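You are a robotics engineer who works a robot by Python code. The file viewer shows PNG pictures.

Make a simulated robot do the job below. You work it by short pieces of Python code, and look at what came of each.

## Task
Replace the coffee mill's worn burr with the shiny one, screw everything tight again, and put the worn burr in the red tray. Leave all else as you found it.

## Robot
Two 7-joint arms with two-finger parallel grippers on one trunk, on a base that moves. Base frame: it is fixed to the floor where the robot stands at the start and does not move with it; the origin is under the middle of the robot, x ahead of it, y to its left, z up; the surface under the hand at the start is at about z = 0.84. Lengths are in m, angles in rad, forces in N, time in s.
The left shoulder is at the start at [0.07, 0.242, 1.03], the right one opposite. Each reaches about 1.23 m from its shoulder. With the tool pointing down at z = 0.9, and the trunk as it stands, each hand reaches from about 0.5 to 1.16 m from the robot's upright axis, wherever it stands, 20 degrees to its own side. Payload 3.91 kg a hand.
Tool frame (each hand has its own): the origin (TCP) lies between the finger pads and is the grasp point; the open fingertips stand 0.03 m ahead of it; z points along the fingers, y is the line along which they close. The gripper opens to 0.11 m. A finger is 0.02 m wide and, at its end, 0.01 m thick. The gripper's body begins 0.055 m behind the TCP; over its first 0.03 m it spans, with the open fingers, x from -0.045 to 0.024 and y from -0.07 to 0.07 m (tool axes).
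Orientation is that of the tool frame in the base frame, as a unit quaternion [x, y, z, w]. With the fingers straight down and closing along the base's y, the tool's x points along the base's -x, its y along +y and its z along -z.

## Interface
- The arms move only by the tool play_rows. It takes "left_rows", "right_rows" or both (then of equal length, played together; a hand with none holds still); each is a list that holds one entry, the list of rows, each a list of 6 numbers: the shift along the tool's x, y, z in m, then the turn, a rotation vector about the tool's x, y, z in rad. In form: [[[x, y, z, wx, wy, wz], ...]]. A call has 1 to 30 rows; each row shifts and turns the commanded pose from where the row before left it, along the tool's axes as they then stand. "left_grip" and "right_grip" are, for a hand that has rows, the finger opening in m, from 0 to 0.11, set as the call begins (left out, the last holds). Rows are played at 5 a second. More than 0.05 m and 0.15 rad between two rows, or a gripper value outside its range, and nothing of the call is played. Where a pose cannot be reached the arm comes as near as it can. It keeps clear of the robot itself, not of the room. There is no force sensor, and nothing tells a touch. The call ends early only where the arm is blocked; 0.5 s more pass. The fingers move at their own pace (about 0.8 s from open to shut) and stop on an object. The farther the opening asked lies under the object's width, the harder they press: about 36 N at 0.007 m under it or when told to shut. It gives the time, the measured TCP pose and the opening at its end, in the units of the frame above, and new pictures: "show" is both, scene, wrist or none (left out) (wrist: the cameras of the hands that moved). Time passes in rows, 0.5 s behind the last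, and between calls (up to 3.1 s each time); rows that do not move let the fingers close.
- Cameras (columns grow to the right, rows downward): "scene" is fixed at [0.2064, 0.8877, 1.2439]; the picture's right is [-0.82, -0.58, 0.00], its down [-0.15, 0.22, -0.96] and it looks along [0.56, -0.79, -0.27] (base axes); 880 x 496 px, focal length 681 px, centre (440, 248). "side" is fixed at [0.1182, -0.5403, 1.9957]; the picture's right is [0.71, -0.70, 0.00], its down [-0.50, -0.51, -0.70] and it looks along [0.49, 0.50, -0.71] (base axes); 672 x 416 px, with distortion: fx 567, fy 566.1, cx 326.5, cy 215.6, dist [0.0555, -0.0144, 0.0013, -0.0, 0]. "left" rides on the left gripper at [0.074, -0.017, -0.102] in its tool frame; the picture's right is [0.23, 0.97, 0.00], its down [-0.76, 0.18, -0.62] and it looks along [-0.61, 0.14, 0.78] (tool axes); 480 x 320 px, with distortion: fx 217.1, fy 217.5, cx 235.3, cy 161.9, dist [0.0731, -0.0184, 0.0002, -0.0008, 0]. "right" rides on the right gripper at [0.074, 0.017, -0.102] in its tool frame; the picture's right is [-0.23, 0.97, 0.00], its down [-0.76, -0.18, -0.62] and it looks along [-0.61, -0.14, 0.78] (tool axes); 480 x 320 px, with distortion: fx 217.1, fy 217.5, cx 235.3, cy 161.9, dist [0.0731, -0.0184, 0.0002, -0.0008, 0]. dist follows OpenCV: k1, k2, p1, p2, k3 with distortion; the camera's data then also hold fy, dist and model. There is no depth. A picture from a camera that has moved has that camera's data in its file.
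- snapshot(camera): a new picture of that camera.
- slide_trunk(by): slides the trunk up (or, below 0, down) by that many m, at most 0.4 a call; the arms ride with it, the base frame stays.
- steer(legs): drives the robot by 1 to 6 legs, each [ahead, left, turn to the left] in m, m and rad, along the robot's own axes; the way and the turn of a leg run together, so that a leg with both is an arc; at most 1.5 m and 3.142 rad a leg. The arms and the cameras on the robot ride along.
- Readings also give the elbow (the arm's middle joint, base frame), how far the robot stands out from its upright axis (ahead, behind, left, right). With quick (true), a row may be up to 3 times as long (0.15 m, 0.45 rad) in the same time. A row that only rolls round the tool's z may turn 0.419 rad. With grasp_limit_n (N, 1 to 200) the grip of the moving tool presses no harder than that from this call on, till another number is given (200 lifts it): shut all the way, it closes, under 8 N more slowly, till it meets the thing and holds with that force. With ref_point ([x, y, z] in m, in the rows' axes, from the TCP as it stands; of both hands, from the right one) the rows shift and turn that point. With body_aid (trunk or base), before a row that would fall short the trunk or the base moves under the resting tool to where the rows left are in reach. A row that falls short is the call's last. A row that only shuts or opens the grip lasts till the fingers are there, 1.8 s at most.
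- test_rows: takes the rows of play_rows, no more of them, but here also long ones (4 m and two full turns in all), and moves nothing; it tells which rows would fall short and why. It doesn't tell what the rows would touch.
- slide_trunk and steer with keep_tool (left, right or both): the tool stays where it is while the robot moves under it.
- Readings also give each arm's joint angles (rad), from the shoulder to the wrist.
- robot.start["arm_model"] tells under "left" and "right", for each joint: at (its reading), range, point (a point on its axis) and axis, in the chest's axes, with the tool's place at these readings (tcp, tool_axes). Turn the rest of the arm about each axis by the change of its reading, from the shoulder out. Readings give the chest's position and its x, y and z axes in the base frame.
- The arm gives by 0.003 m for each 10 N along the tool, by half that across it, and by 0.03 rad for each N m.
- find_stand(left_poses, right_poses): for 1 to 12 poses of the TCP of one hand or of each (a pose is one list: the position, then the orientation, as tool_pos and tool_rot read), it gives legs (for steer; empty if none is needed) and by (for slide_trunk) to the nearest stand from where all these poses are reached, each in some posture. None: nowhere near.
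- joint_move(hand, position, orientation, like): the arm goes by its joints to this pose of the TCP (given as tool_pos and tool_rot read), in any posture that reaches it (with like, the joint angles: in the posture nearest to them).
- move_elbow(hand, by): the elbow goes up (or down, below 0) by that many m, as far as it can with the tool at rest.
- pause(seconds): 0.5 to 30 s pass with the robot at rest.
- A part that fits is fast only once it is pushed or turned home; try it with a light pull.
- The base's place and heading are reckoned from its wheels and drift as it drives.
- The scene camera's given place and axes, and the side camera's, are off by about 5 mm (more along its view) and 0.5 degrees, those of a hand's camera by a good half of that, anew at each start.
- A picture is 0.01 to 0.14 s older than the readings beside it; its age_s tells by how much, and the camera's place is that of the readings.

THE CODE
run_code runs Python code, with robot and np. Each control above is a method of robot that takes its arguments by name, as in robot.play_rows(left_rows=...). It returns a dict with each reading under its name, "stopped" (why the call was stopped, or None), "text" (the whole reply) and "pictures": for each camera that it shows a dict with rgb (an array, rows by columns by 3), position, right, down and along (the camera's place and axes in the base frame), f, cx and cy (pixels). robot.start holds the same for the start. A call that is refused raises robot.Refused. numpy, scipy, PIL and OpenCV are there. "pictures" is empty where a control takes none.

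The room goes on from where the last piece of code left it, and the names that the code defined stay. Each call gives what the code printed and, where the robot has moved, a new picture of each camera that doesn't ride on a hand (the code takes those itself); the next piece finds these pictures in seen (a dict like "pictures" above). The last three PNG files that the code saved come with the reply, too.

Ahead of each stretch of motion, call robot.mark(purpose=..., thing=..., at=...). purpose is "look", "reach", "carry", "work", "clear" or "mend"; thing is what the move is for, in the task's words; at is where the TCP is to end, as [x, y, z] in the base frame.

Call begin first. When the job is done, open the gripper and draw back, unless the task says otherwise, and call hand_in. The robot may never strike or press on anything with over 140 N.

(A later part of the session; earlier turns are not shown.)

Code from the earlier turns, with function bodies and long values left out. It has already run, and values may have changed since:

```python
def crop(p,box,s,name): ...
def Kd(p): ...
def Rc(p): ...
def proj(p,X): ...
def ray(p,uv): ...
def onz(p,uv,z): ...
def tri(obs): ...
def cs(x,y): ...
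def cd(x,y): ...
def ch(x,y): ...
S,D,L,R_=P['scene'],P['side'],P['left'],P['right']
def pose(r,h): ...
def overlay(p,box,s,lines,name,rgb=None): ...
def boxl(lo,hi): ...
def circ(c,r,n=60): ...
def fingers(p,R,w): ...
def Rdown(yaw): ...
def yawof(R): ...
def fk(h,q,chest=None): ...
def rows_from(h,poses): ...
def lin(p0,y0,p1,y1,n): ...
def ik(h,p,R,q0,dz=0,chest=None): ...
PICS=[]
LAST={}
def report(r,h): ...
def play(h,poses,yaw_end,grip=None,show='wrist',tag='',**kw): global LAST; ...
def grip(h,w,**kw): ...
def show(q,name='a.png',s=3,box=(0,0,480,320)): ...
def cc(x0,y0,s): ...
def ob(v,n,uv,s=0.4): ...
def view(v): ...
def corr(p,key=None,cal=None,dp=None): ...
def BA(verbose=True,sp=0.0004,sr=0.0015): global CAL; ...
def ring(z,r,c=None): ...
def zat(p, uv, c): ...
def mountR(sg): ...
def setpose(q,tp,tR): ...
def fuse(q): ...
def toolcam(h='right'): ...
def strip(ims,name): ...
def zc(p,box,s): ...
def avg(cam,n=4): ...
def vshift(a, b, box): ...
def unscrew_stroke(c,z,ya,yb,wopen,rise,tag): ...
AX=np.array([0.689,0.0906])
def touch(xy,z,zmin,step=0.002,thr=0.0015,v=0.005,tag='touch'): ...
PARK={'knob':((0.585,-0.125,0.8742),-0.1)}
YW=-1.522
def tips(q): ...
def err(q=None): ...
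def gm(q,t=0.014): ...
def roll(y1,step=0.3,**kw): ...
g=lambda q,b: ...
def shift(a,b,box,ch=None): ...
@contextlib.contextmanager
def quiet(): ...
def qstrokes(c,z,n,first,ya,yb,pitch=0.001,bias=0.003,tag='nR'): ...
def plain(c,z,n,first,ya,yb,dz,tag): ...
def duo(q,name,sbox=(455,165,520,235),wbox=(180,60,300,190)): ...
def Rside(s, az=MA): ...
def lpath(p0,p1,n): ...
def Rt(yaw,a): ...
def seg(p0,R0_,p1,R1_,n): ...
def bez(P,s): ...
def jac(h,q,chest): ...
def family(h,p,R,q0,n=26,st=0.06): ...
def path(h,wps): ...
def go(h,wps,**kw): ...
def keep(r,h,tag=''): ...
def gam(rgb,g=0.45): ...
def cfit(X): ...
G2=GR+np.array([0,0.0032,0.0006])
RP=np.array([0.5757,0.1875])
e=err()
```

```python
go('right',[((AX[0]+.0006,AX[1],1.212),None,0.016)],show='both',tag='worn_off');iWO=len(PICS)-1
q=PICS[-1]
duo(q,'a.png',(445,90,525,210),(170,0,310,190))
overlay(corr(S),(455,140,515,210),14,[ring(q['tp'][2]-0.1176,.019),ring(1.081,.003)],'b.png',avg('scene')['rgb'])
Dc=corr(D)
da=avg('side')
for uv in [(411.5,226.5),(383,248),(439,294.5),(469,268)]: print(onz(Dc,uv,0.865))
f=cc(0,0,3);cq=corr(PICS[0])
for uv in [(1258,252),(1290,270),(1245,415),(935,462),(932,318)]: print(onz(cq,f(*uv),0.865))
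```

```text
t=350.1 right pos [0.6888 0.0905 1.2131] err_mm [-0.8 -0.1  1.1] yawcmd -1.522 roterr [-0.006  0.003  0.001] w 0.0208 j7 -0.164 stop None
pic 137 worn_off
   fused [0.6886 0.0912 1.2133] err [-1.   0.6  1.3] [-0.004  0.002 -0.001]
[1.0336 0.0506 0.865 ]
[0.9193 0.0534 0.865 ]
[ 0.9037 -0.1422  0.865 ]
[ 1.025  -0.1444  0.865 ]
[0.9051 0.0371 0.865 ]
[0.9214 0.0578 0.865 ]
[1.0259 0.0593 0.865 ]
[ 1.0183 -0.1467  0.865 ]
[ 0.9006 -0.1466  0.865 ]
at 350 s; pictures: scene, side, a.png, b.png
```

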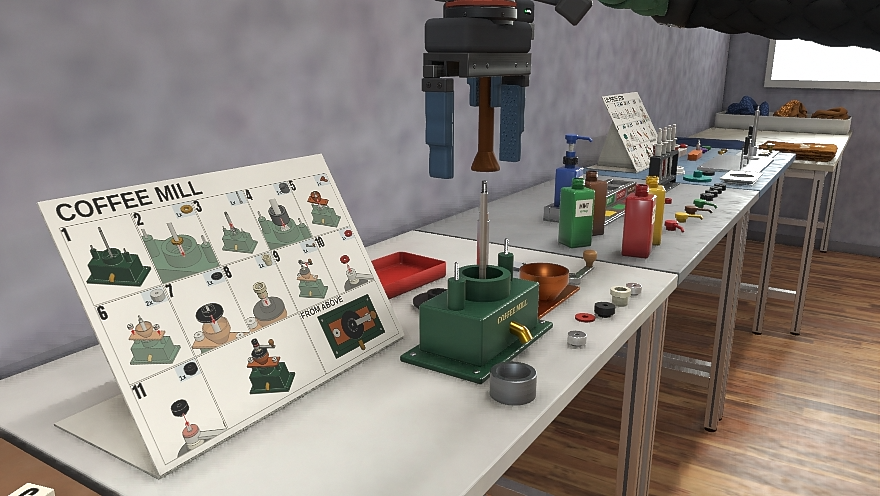

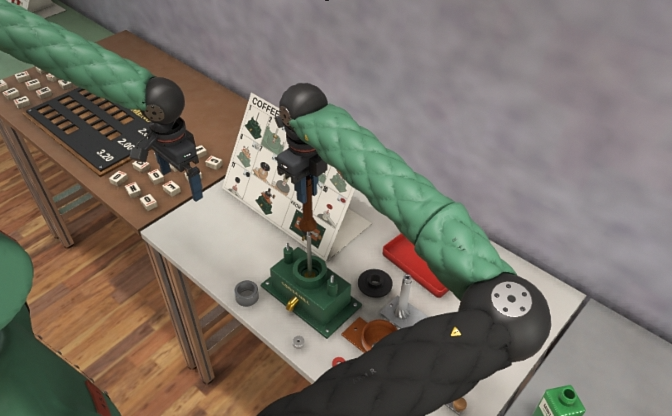

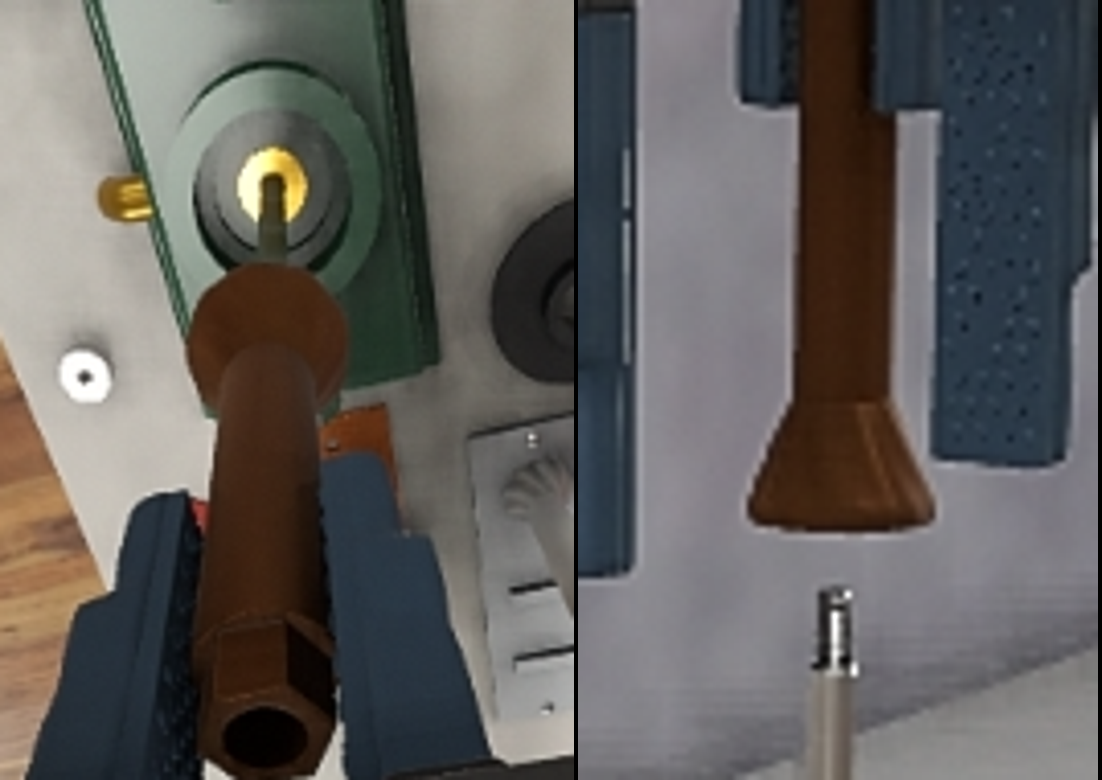

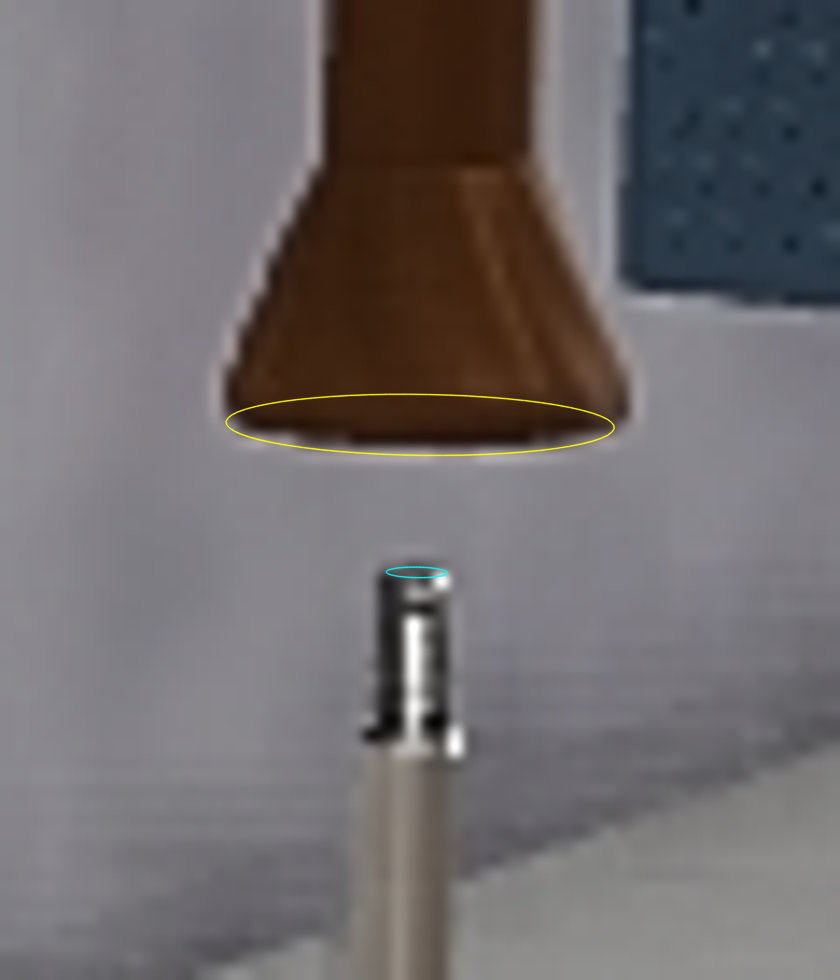

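```python
TR=np.array([0.967,-0.045])
go('right',[((0.76,0.05,1.215),None,0.028),((0.92,-0.03,1.16),None),((*TR,1.08),None,0.03),((*TR,0.975),None,0.02)],show='both',tag='worn_hover')
assert LAST['right_width']>0.018
e=err()
go('right',[((*TR,0.9575-e[2]),None,0.004)],show='both',tag='worn_down')
duo(PICS[-1],'a.png',(355,190,465,310),(130,0,350,190))
```

```text
t=354.4 right pos [ 0.9681 -0.0457  0.9738] err_mm [ 1.1 -0.7 -1.2] yawcmd -1.522 roterr [-0.006 -0.     0.001] w 0.0208 j7 -0.798 stop None
pic 138 worn_hover
   fused [ 0.9681 -0.0458  0.9746] err [ 1.1 -0.8 -0.4] [-0.005  0.001 -0.001]
t=355.7 right pos [ 0.9671 -0.0454  0.9578] err_mm [ 0.1 -0.4 -0.1] yawcmd -1.522 roterr [-0.006  0.003  0.001] w 0.0208 j7 -0.803 stop None
pic 139 worn_down
   fused [ 0.9676 -0.0457  0.9581] err [ 0.6 -0.7  0.2] [-0.005  0.002 -0.001]
at 356 s; pictures: scene, side, a.png
```

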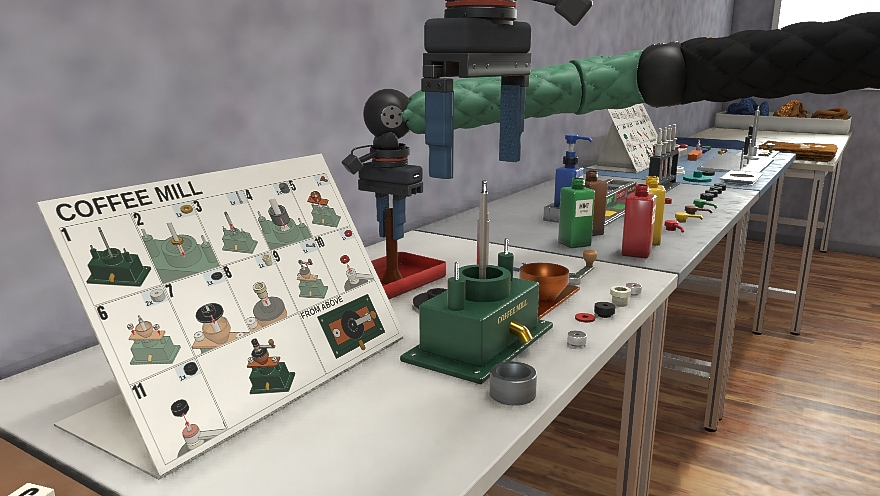

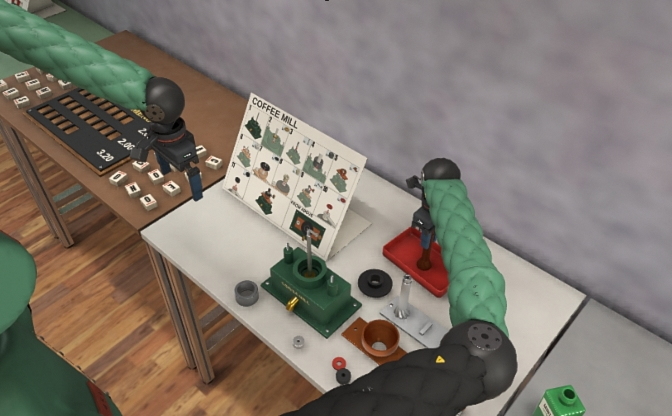

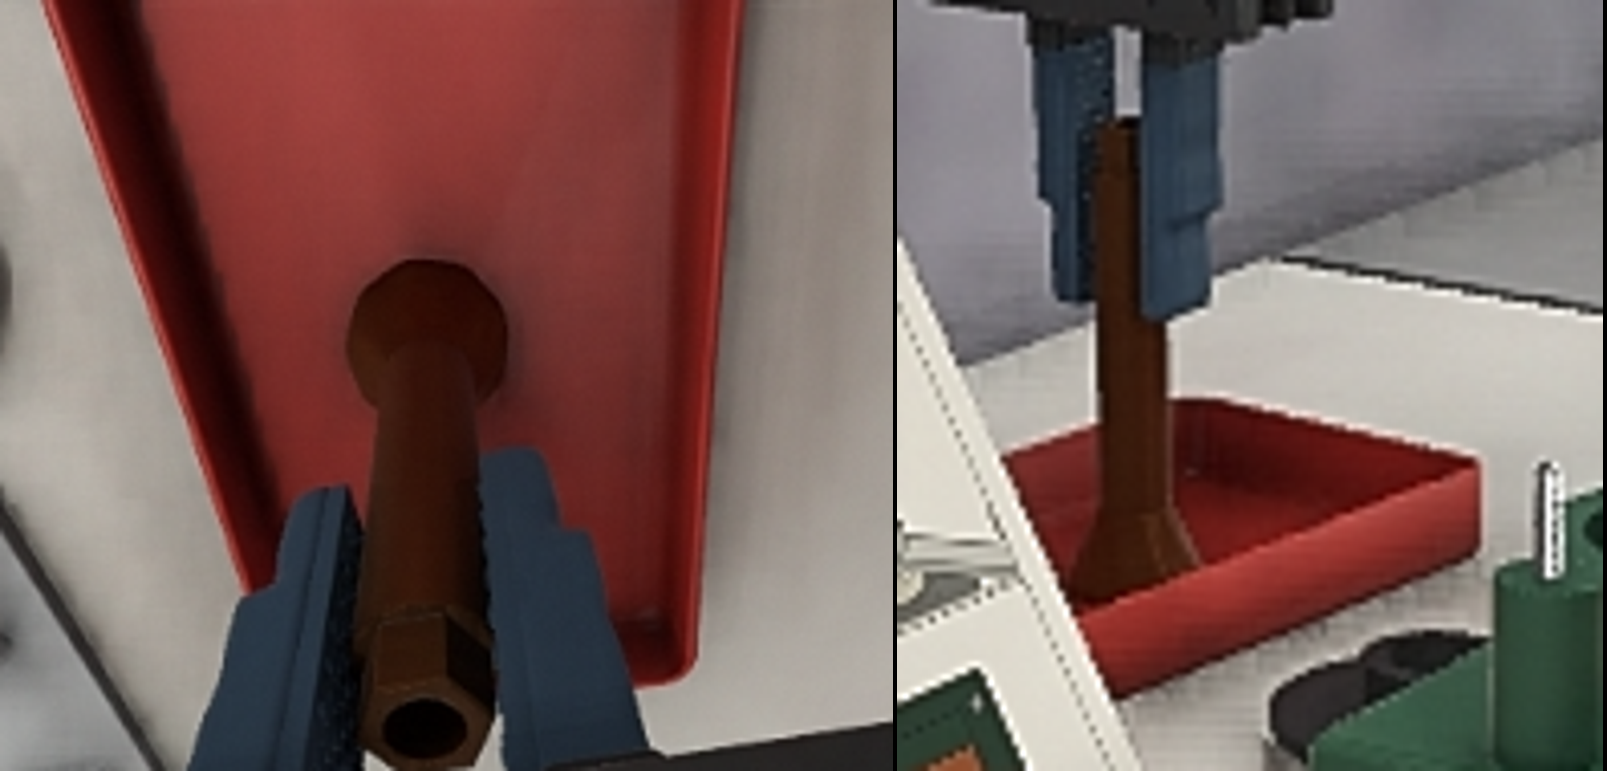

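```python
from PIL import Image
s=robot.snapshot(camera='scene')['pictures']['scene']
d=robot.snapshot(camera='side')['pictures']['side']
r=robot.snapshot(camera='right')['pictures']['right']
Image.fromarray(s['rgb']).resize((1760,992),Image.LANCZOS).save('a.png')
Image.fromarray(d['rgb']).resize((1344,832),Image.LANCZOS).save('b.png')
Image.fromarray(r['rgb']).resize((1440,960),Image.LANCZOS).save('c.png')
```

```text
at 356 s; pictures: a.png, b.png, c.png
```

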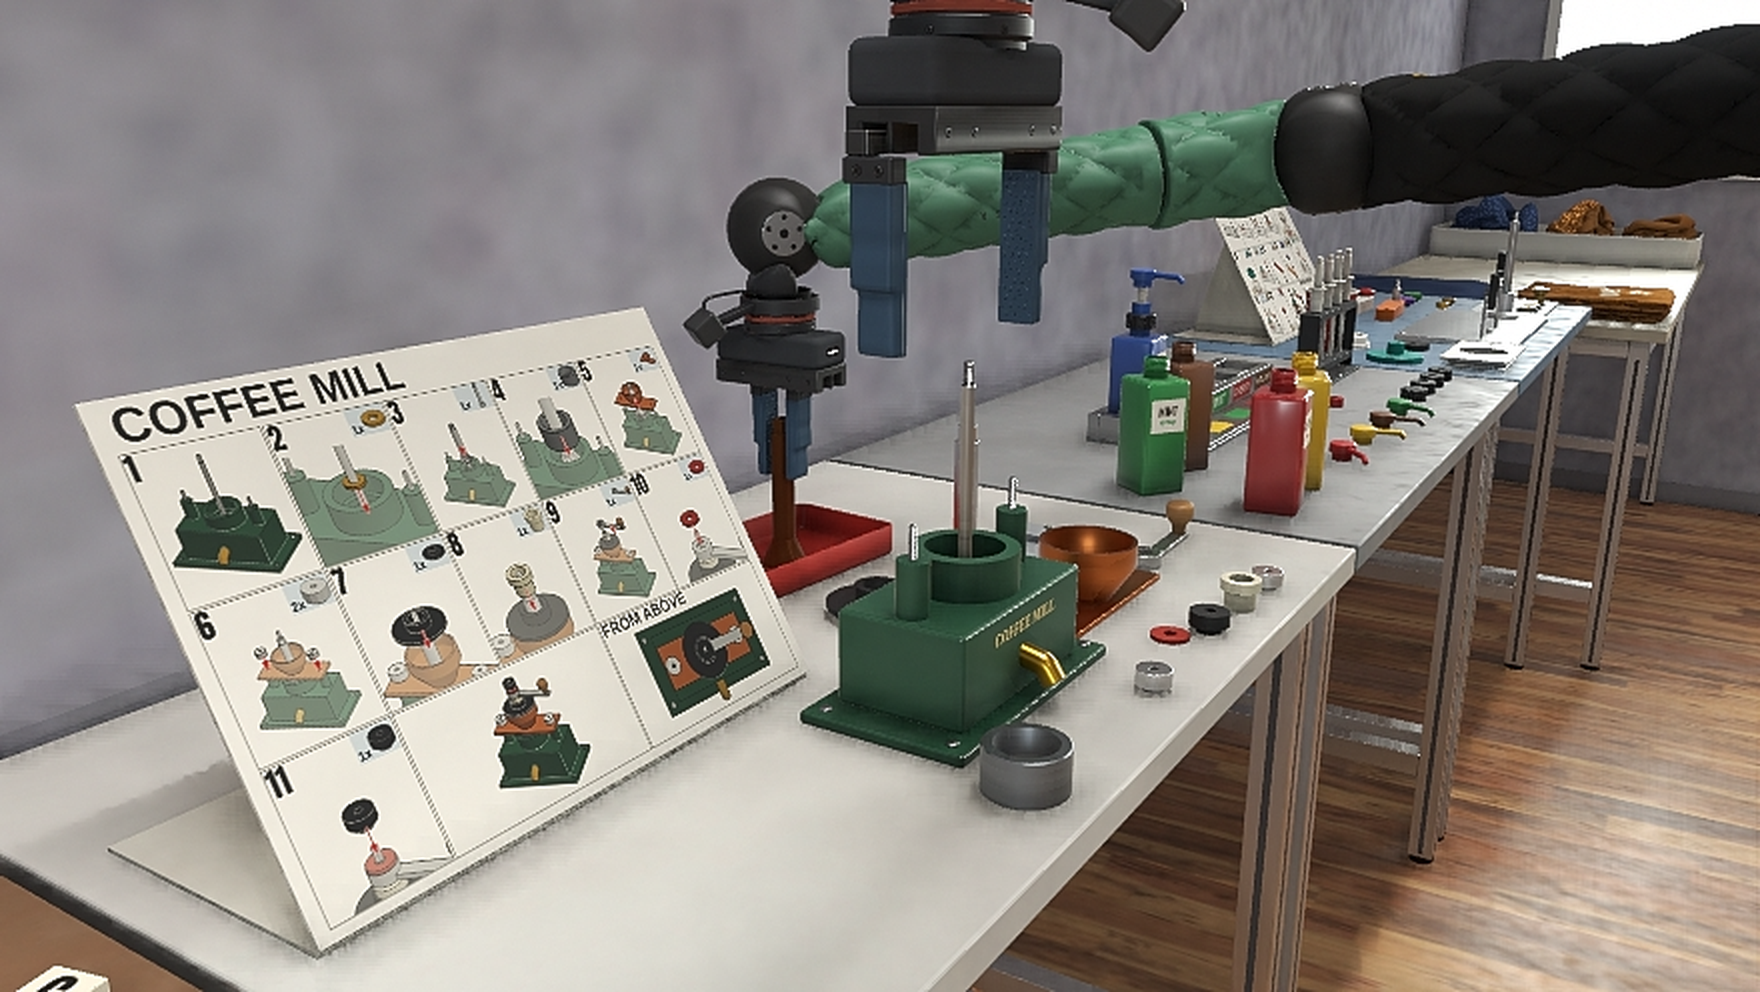

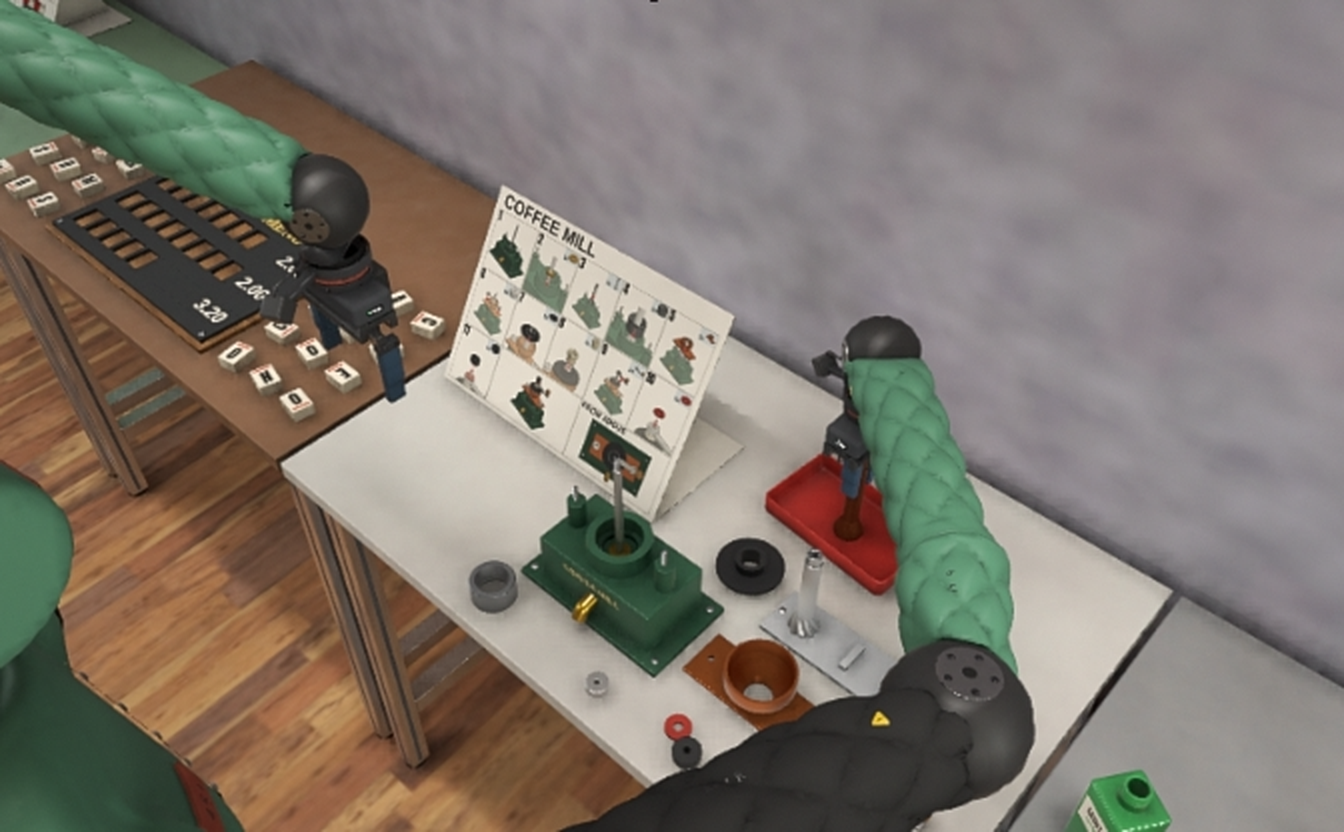

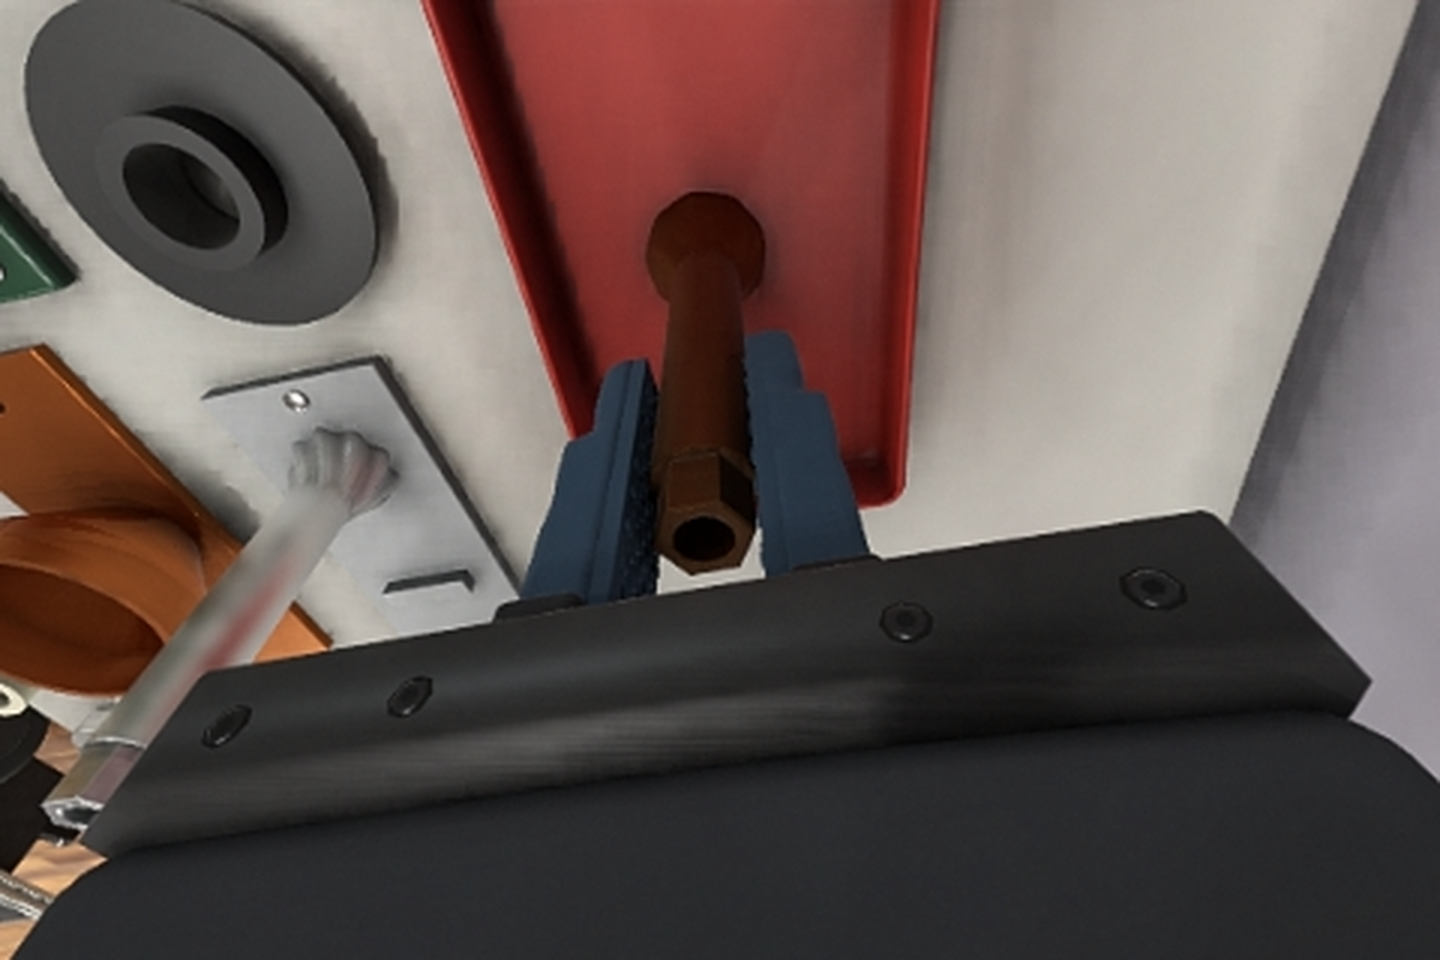

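```python
for i in range(135,140): print(i,PICS[i].get('tag'),PICS[i]['tp'],PICS[i]['cmd'][0],PICS[i]['w'])
strip([zc(PICS[i],(200,50,275,200),5) for i in (136,137,138,139)],'a.png')
crop(s,(360,190,450,300),9,'b.png')
S1=corr(s);print(S1['position'])
```

```text
135 worn_grip [0.6889 0.0911 1.0386] [0.6896 0.0906 1.038 ] 0.0208
136 worn_lift [0.6895 0.092  1.1307] [0.6896 0.0906 1.13  ] 0.0208
137 worn_off [0.6886 0.0912 1.2133] [0.6896 0.0906 1.212 ] 0.0208
138 worn_hover [ 0.9681 -0.0458  0.9746] [ 0.967 -0.045  0.975] 0.0208
139 worn_down [ 0.9676 -0.0457  0.9581] [ 0.967  -0.045   0.9579] 0.0208
[0.2047 0.8873 1.2433]
at 356 s; pictures: a.png, b.png
```

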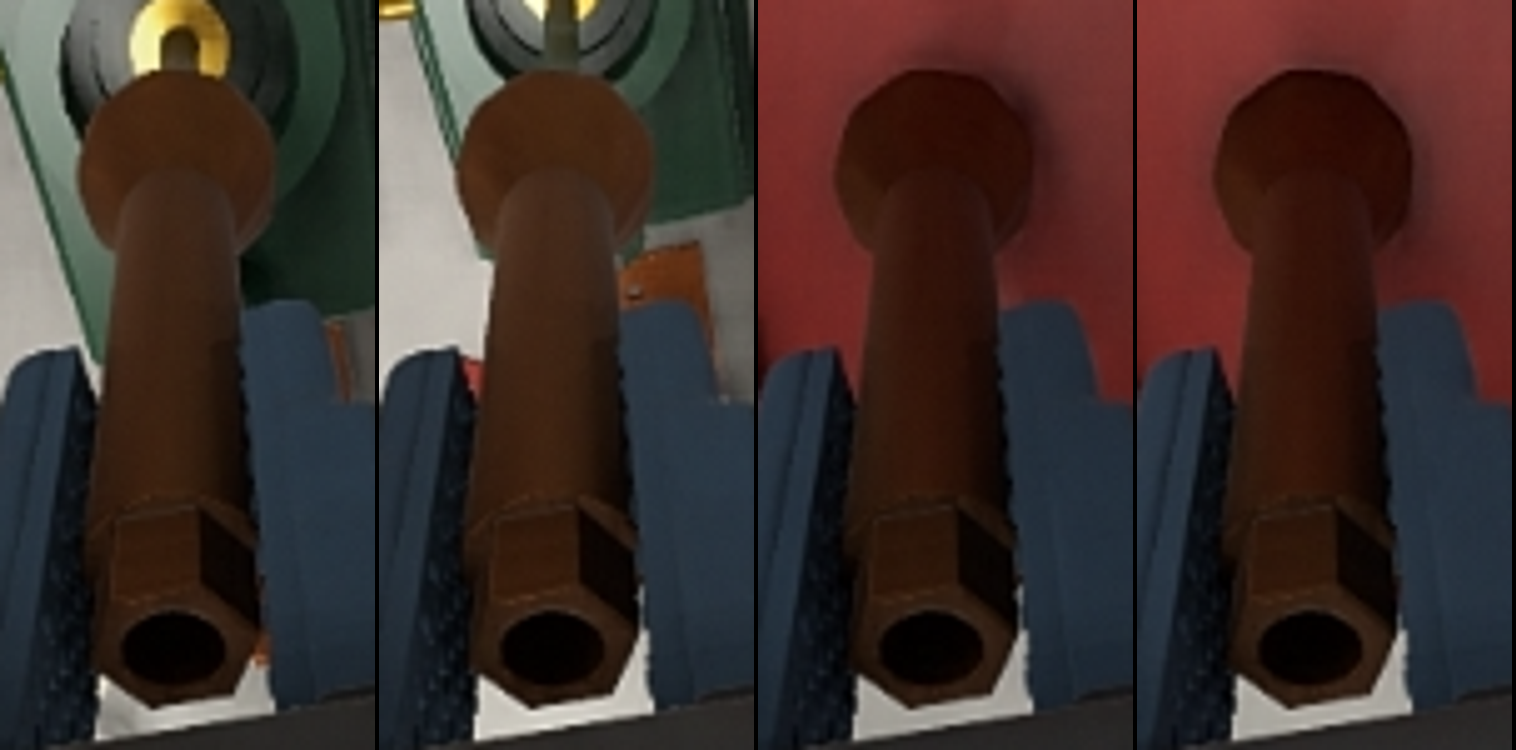

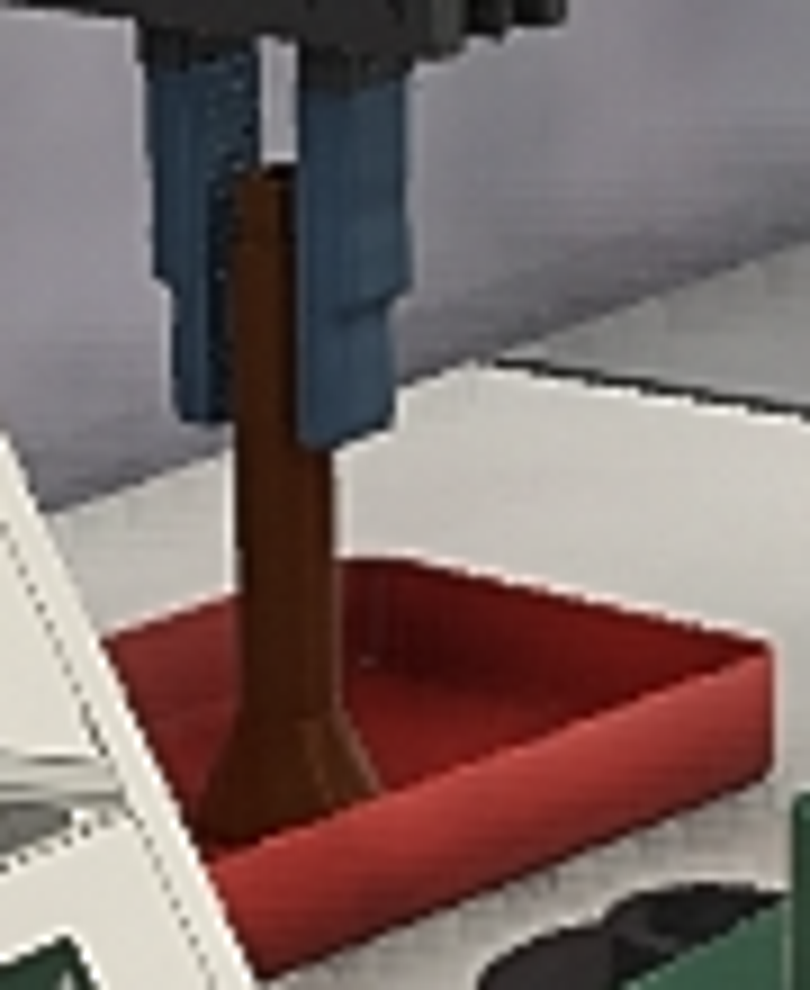

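```python
robot.mark(purpose='carry',thing='worn burr into the red tray',at=[0.967,-0.045,0.955])
print(touch((0.967,-0.045),0.955,0.950,step=0.0025,thr=0.0013,tag='worn_down'))
strip([zc(PICS[i],(200,50,275,200),5) for i in (138,139,-1)],'a.png')
```

```text
t=356.1 right pos [ 0.9678 -0.0457  0.9583] err_mm [ 0.8 -0.7  3.3] yawcmd -1.522 roterr [-0.01   0.001 -0.004] w 0.0208 j7 -0.799 stop None
pic 140 worn_down
   fused [ 0.9681 -0.0456  0.9591] err [ 1.1 -0.6  4.1] [-0.008  0.    -0.003]
(0.955, np.float64(0.9590548788417147))
at 356 s; pictures: scene, side, a.png
```

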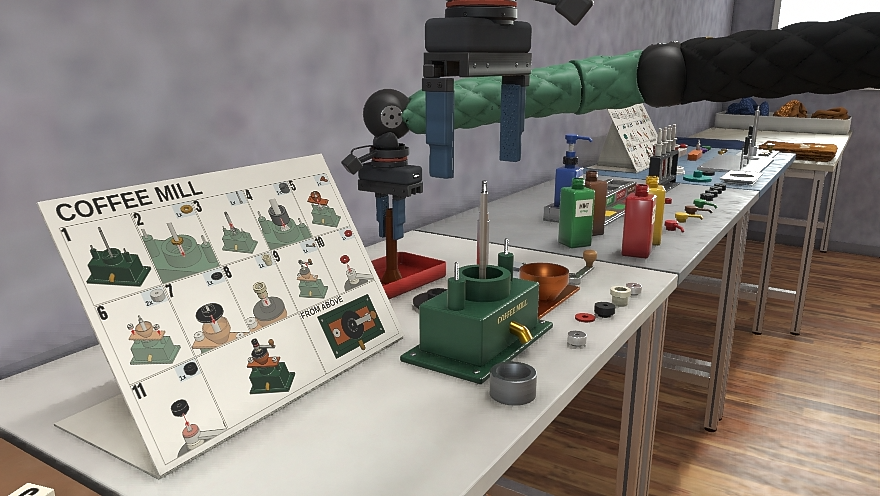

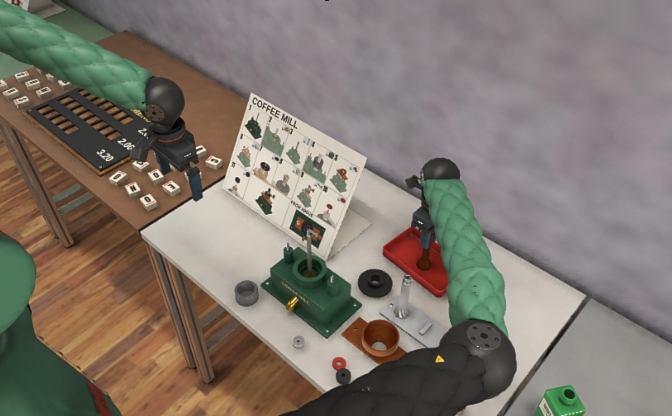

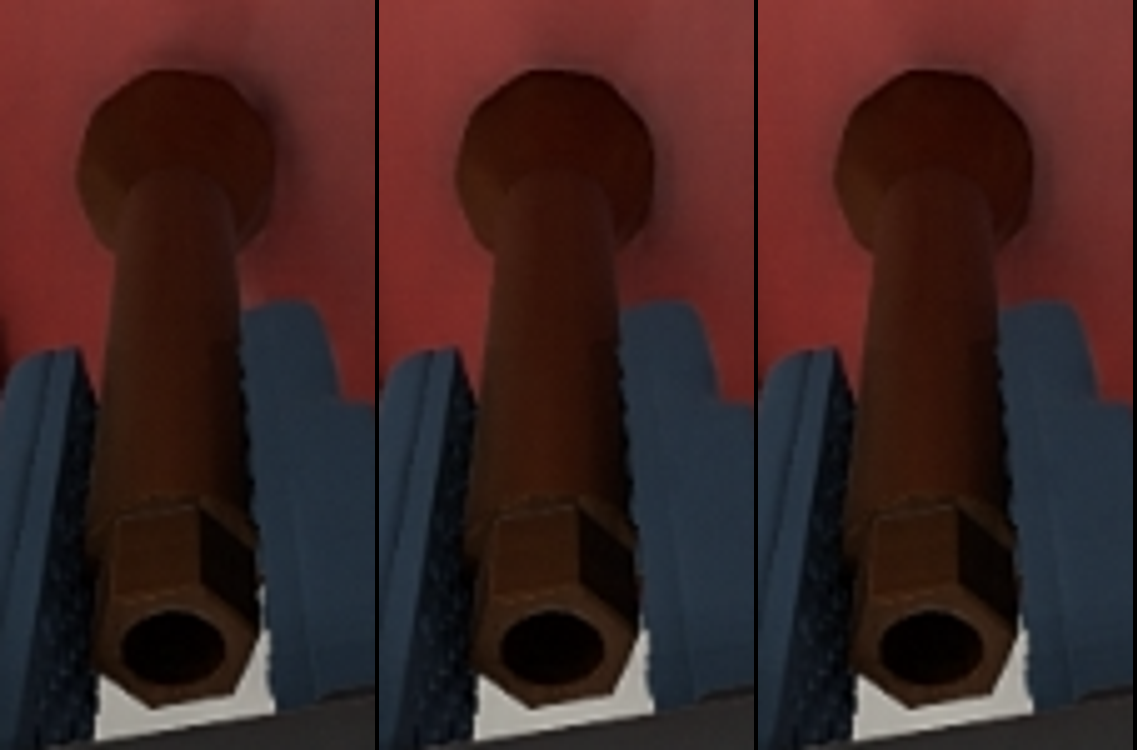

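```python
NBx=np.array([0.8082,-0.1042])
for i,q in enumerate(PICS):
    try:
        c=corr(q);uv=proj(c,[*NBx,0.985])[0];d=np.linalg.norm(c['position']-[*NBx,0.985])
        depth=(np.array([*NBx,0.985])-c['position'])@c['along']
        if 5<uv[0]<475 and 5<uv[1]<200 and depth>0: print(i,q.get('tag'),uv.round(),round(d,3))
    except Exception as e: print(i,e)
print(proj(corr(PICS[137]),[*NBx,0.985]),proj(corr(PICS[138]),[*NBx,0.985]))
```

```text
0 start [372.  68.] 0.334
1 A [279.  91.] 0.302
21 washer_above [333. 190.] 0.376
24 washer_lift [338. 197.] 0.365
26 crank_above [334. 190.] 0.372
29 crank_lift [339. 200.] 0.362
33 bush_above [339. 198.] 0.365
37 bush_up [329. 176.] 0.396
127 ring_grip [251. 182.] 0.215
136 worn_lift [332. 185.] 0.383
137 worn_off [317. 153.] 0.441
[[316.6759 153.4852]] [[ 43.833  251.9684]]
at 356 s; pictures: none, as the robot has not moved
```

```python
ims=[]
for i in (0,1,138,139):
    q=PICS[i];c=corr(q);uv=proj(c,[*NBx,0.985])[0].round().astype(int)
    box=(uv[0]-18,uv[1]-18,uv[0]+18,uv[1]+18);print(i,box,q['tp'])
    ims.append(zc(q,box,11))
strip(ims,'a.png')
def hexl(c,z,a,r=0.0104): 
    t=np.radians(a+60*np.arange(7));return np.c_[c[0]+r*np.cos(t),c[1]+r*np.sin(t),np.full(7,z)]
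ims=[]
for i in (0,1,138,139):
    q=PICS[i];c=corr(q);uv=proj(c,[*NBx,0.985])[0].round().astype(int)
    box=(uv[0]-18,uv[1]-18,uv[0]+18,uv[1]+18)
    ims.append(overlay(c,box,11,[hexl(NBx,0.985,0)],None))
strip(ims,'b.png')
```

```text
0 (np.int64(354), np.int64(50), np.int64(390), np.int64(86)) [ 0.7676 -0.2635  1.1616]
1 (np.int64(261), np.int64(73), np.int64(297), np.int64(109)) [ 0.7448 -0.0965  1.1584]
138 (np.int64(26), np.int64(234), np.int64(62), np.int64(270)) [ 0.9681 -0.0458  0.9746]
139 (np.int64(10), np.int64(256), np.int64(46), np.int64(292)) [ 0.9676 -0.0457  0.9581]
at 356 s; pictures: a.png, b.png
```

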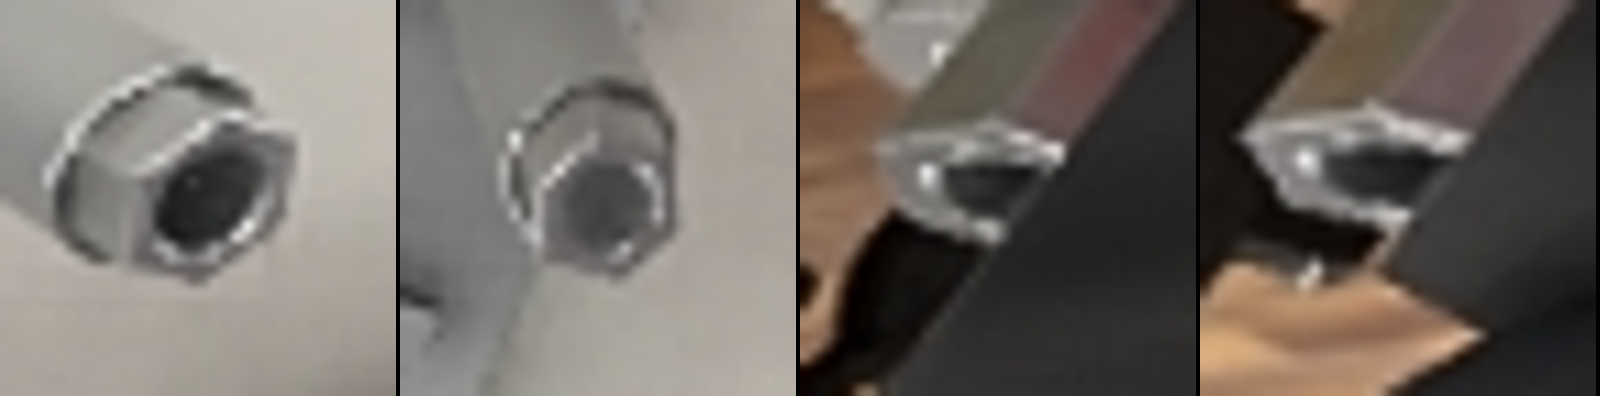

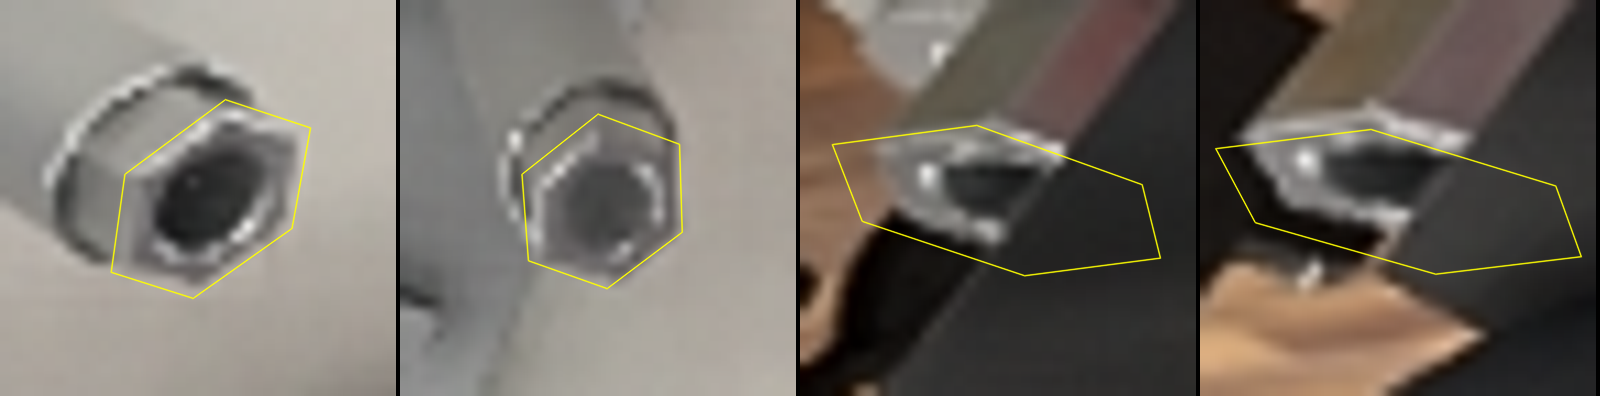

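```python
robot.mark(purpose='clear',thing='worn burr in the red tray',at=[0.967,-0.045,1.03])
go('right',[((0.967,-0.045,0.9577),None)],show=None)
grip('right',0.042,show=None)
go('right',[((0.967,-0.045,1.025),None,0.025)],show='both',tag='worn_left')
robot.mark(purpose='reach',thing='shiny burr',at=[0.8082,-0.1042,1.025])
go('right',[((0.93,-0.06,1.045),None),((0.845,-0.09,1.045),-1.56),((0.8082,-0.1042,1.025),-1.56,0.02)],show='both',tag='new_above')
q=PICS[-1];c=corr(q)
overlay(c,(170,40,310,200),6,[hexl(NBx,0.985,0,0.0088)]+tips(q),'a.png')
```

```text
t=356.7 right pos [ 0.968  -0.0456  0.9583] err_mm [ 1.  -0.6  0.6] yawcmd -1.522 roterr [-0.006  0.003 -0.002] w 0.0208 j7 -0.801 stop None
t=357.5 right pos [ 0.9676 -0.0453  0.9592] err_mm [ 0.6 -0.3  1.5] yawcmd -1.522 roterr [-0.007  0.004 -0.001] w 0.042 j7 -0.805 stop None
t=358.6 right pos [ 0.9669 -0.0444  1.0266] err_mm [-0.1  0.6  1.6] yawcmd -1.522 roterr [-0.007  0.004 -0.001] w 0.042 j7 -0.787 stop None
pic 141 worn_left
   fused [ 0.9659 -0.0446  1.0265] err [-1.1  0.4  1.5] [-0.006  0.003 -0.001]
t=360.8 right pos [ 0.809  -0.1031  1.0253] err_mm [0.8 1.1 0.3] yawcmd -1.560 roterr [-0.003 -0.003 -0.001] w 0.042 j7 -0.497 stop None
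pic 142 new_above
   fused [ 0.8083 -0.1029  1.0254] err [0.1 1.3 0.4] [-0.001 -0.003 -0.002]
at 361 s; pictures: scene, side, a.png
```

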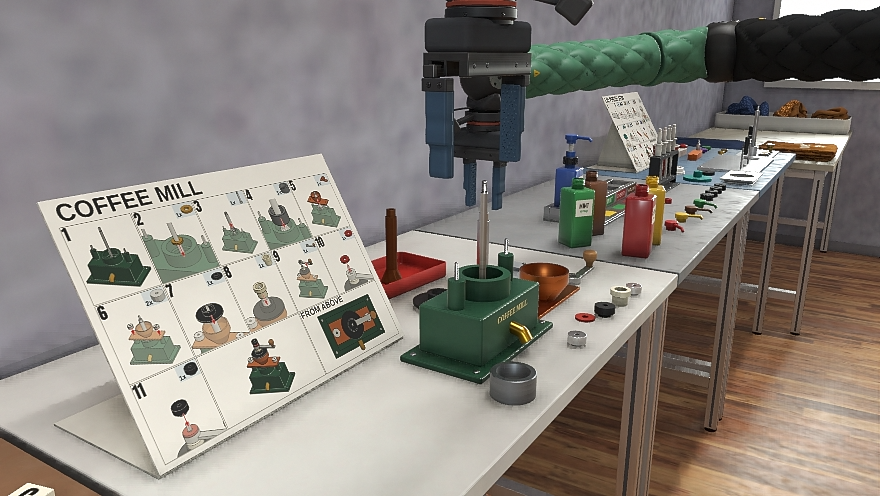

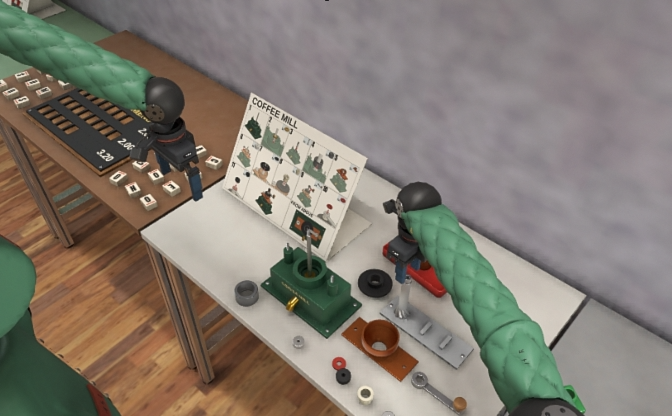

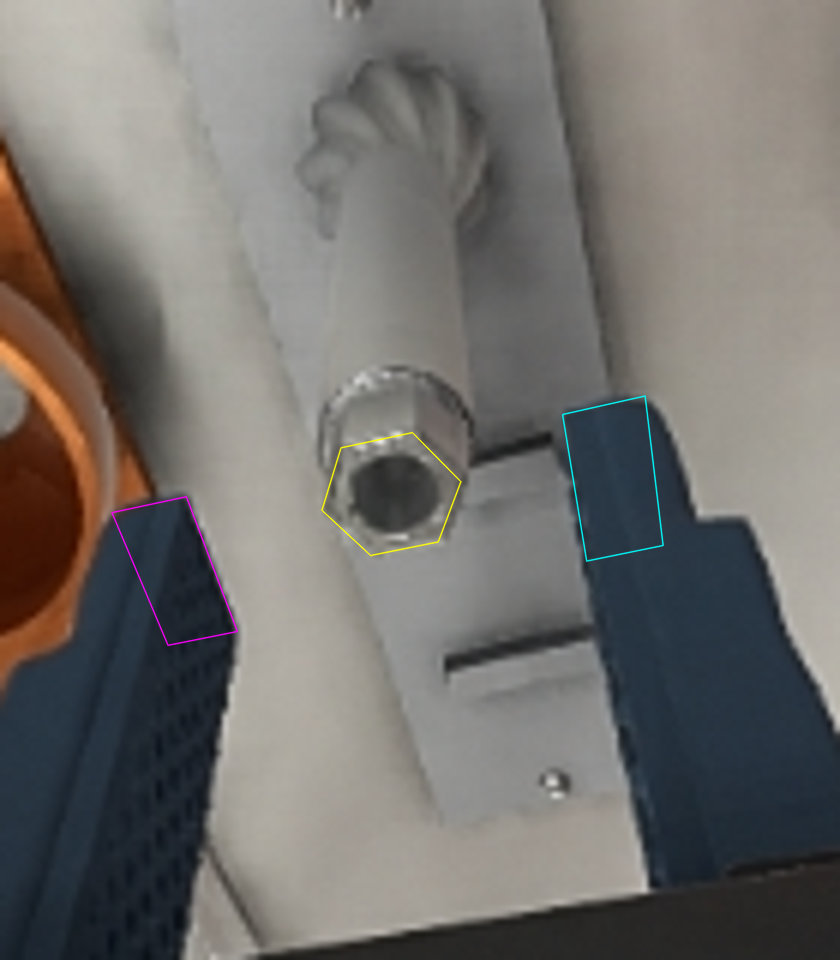

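```python
NG=np.array([0.8085,-0.1047,0.9628])
robot.mark(purpose='reach',thing='shiny burr',at=NG.tolist())
go('right',[((NG[0],NG[1],0.98),-1.571,0.025),(NG,-1.571,0.01)],show='both',tag='new_around')
q=PICS[-1];c=corr(q)
im1=overlay(c,(190,50,290,200),6,[hexl(NBx,0.985,0,0.0088),ring(0.846,0.019,NBx)]+tips(q),None)
strip([im1,zc(PICS[137],(190,50,290,200),6)],'a.png')
```

```text
t=362.1 right pos [ 0.8088 -0.1049  0.9636] err_mm [ 0.3 -0.2  0.8] yawcmd -1.571 roterr [-0.003  0.     0.002] w 0.042 j7 -0.494 stop None
pic 143 new_around
   fused [ 0.8088 -0.1048  0.9642] err [ 0.3 -0.1  1.4] [-0.002 -0.     0.001]
at 362 s; pictures: scene, side, a.png
```

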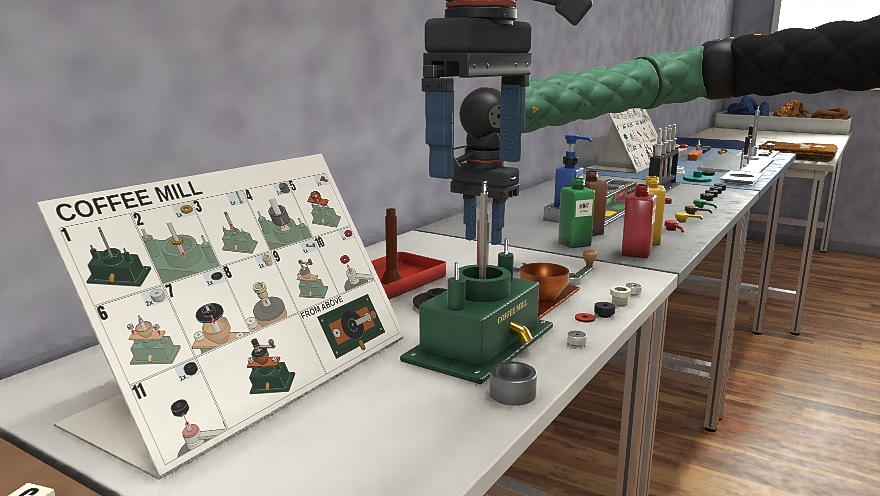

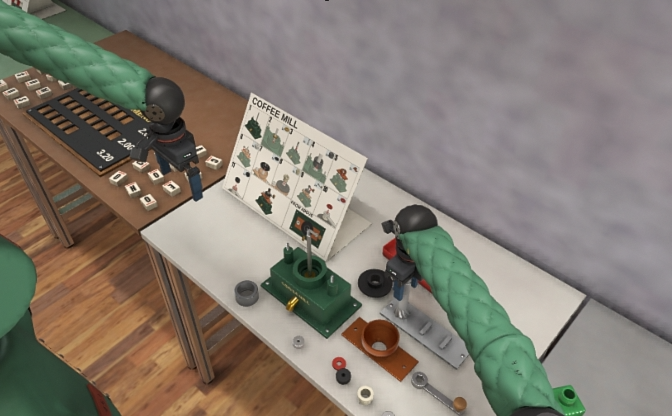

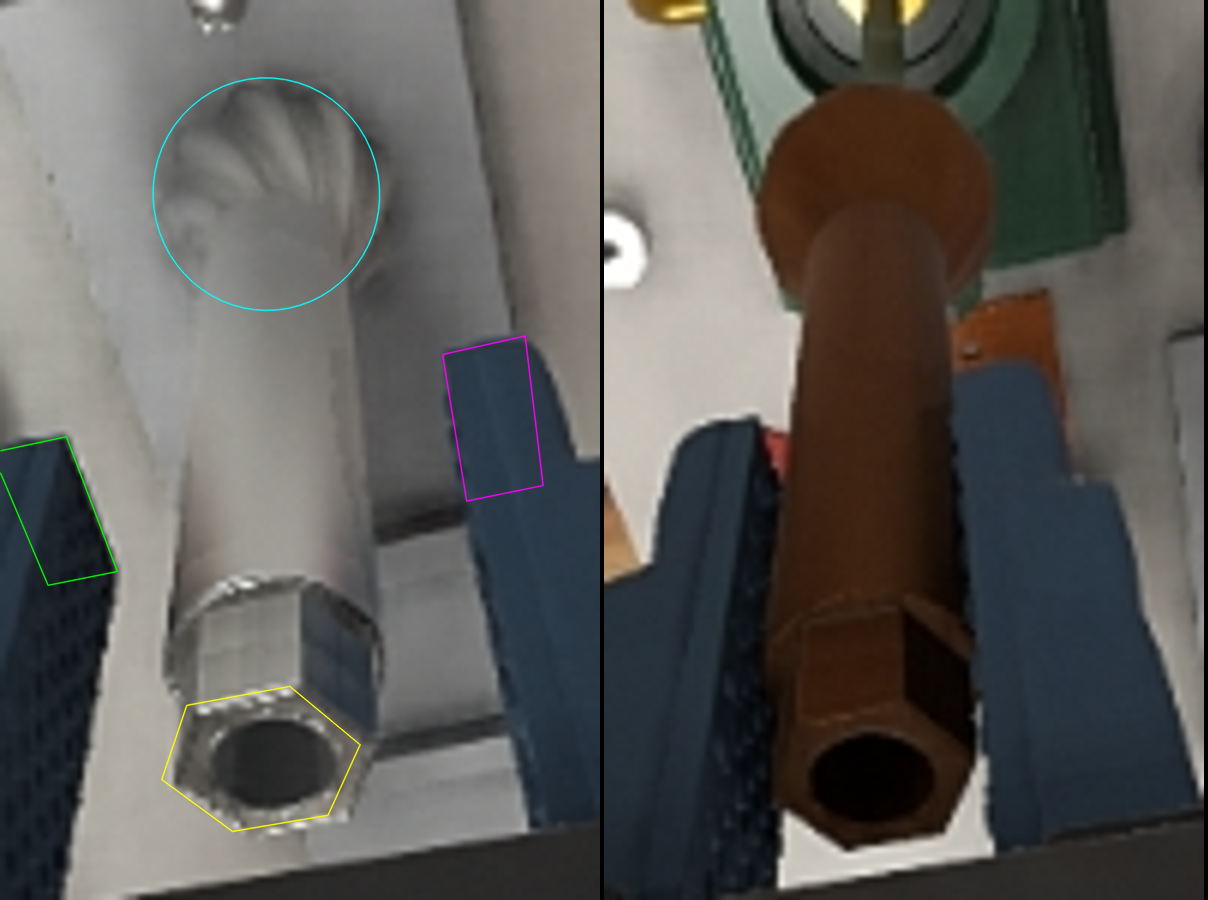

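```python
grip('right',0.0,show='both',tag='new_grip');iNG=len(PICS)-1
robot.mark(purpose='carry',thing='shiny burr onto the spindle',at=[0.6896,0.0906,1.212])
go('right',[((NG[0],NG[1],0.985),None,0.008),((NG[0],NG[1],1.04),None,0.02)],show='both',tag='new_lift')
strip([zc(PICS[i],(190,50,290,200),5) for i in (iNG,-1,137)],'a.png')
```

```text
t=363.1 right pos [ 0.808  -0.1052  0.9639] err_mm [-0.5 -0.5  1.1] yawcmd -1.571 roterr [-0.003  0.     0.002] w 0.0208 j7 -0.496 stop None
pic 144 new_grip
   fused [ 0.8084 -0.1052  0.9639] err [-0.1 -0.5  1.1] [-0.002  0.001  0.001]
t=364.8 right pos [ 0.8062 -0.1063  1.0414] err_mm [-2.3 -1.6  1.4] yawcmd -1.571 roterr [-0.004  0.001  0.002] w 0.0208 j7 -0.49 stop None
pic 145 new_lift
   fused [ 0.8065 -0.1063  1.0414] err [-2.  -1.6  1.4] [-0.004  0.001  0.001]
at 365 s; pictures: scene, side, a.png
```

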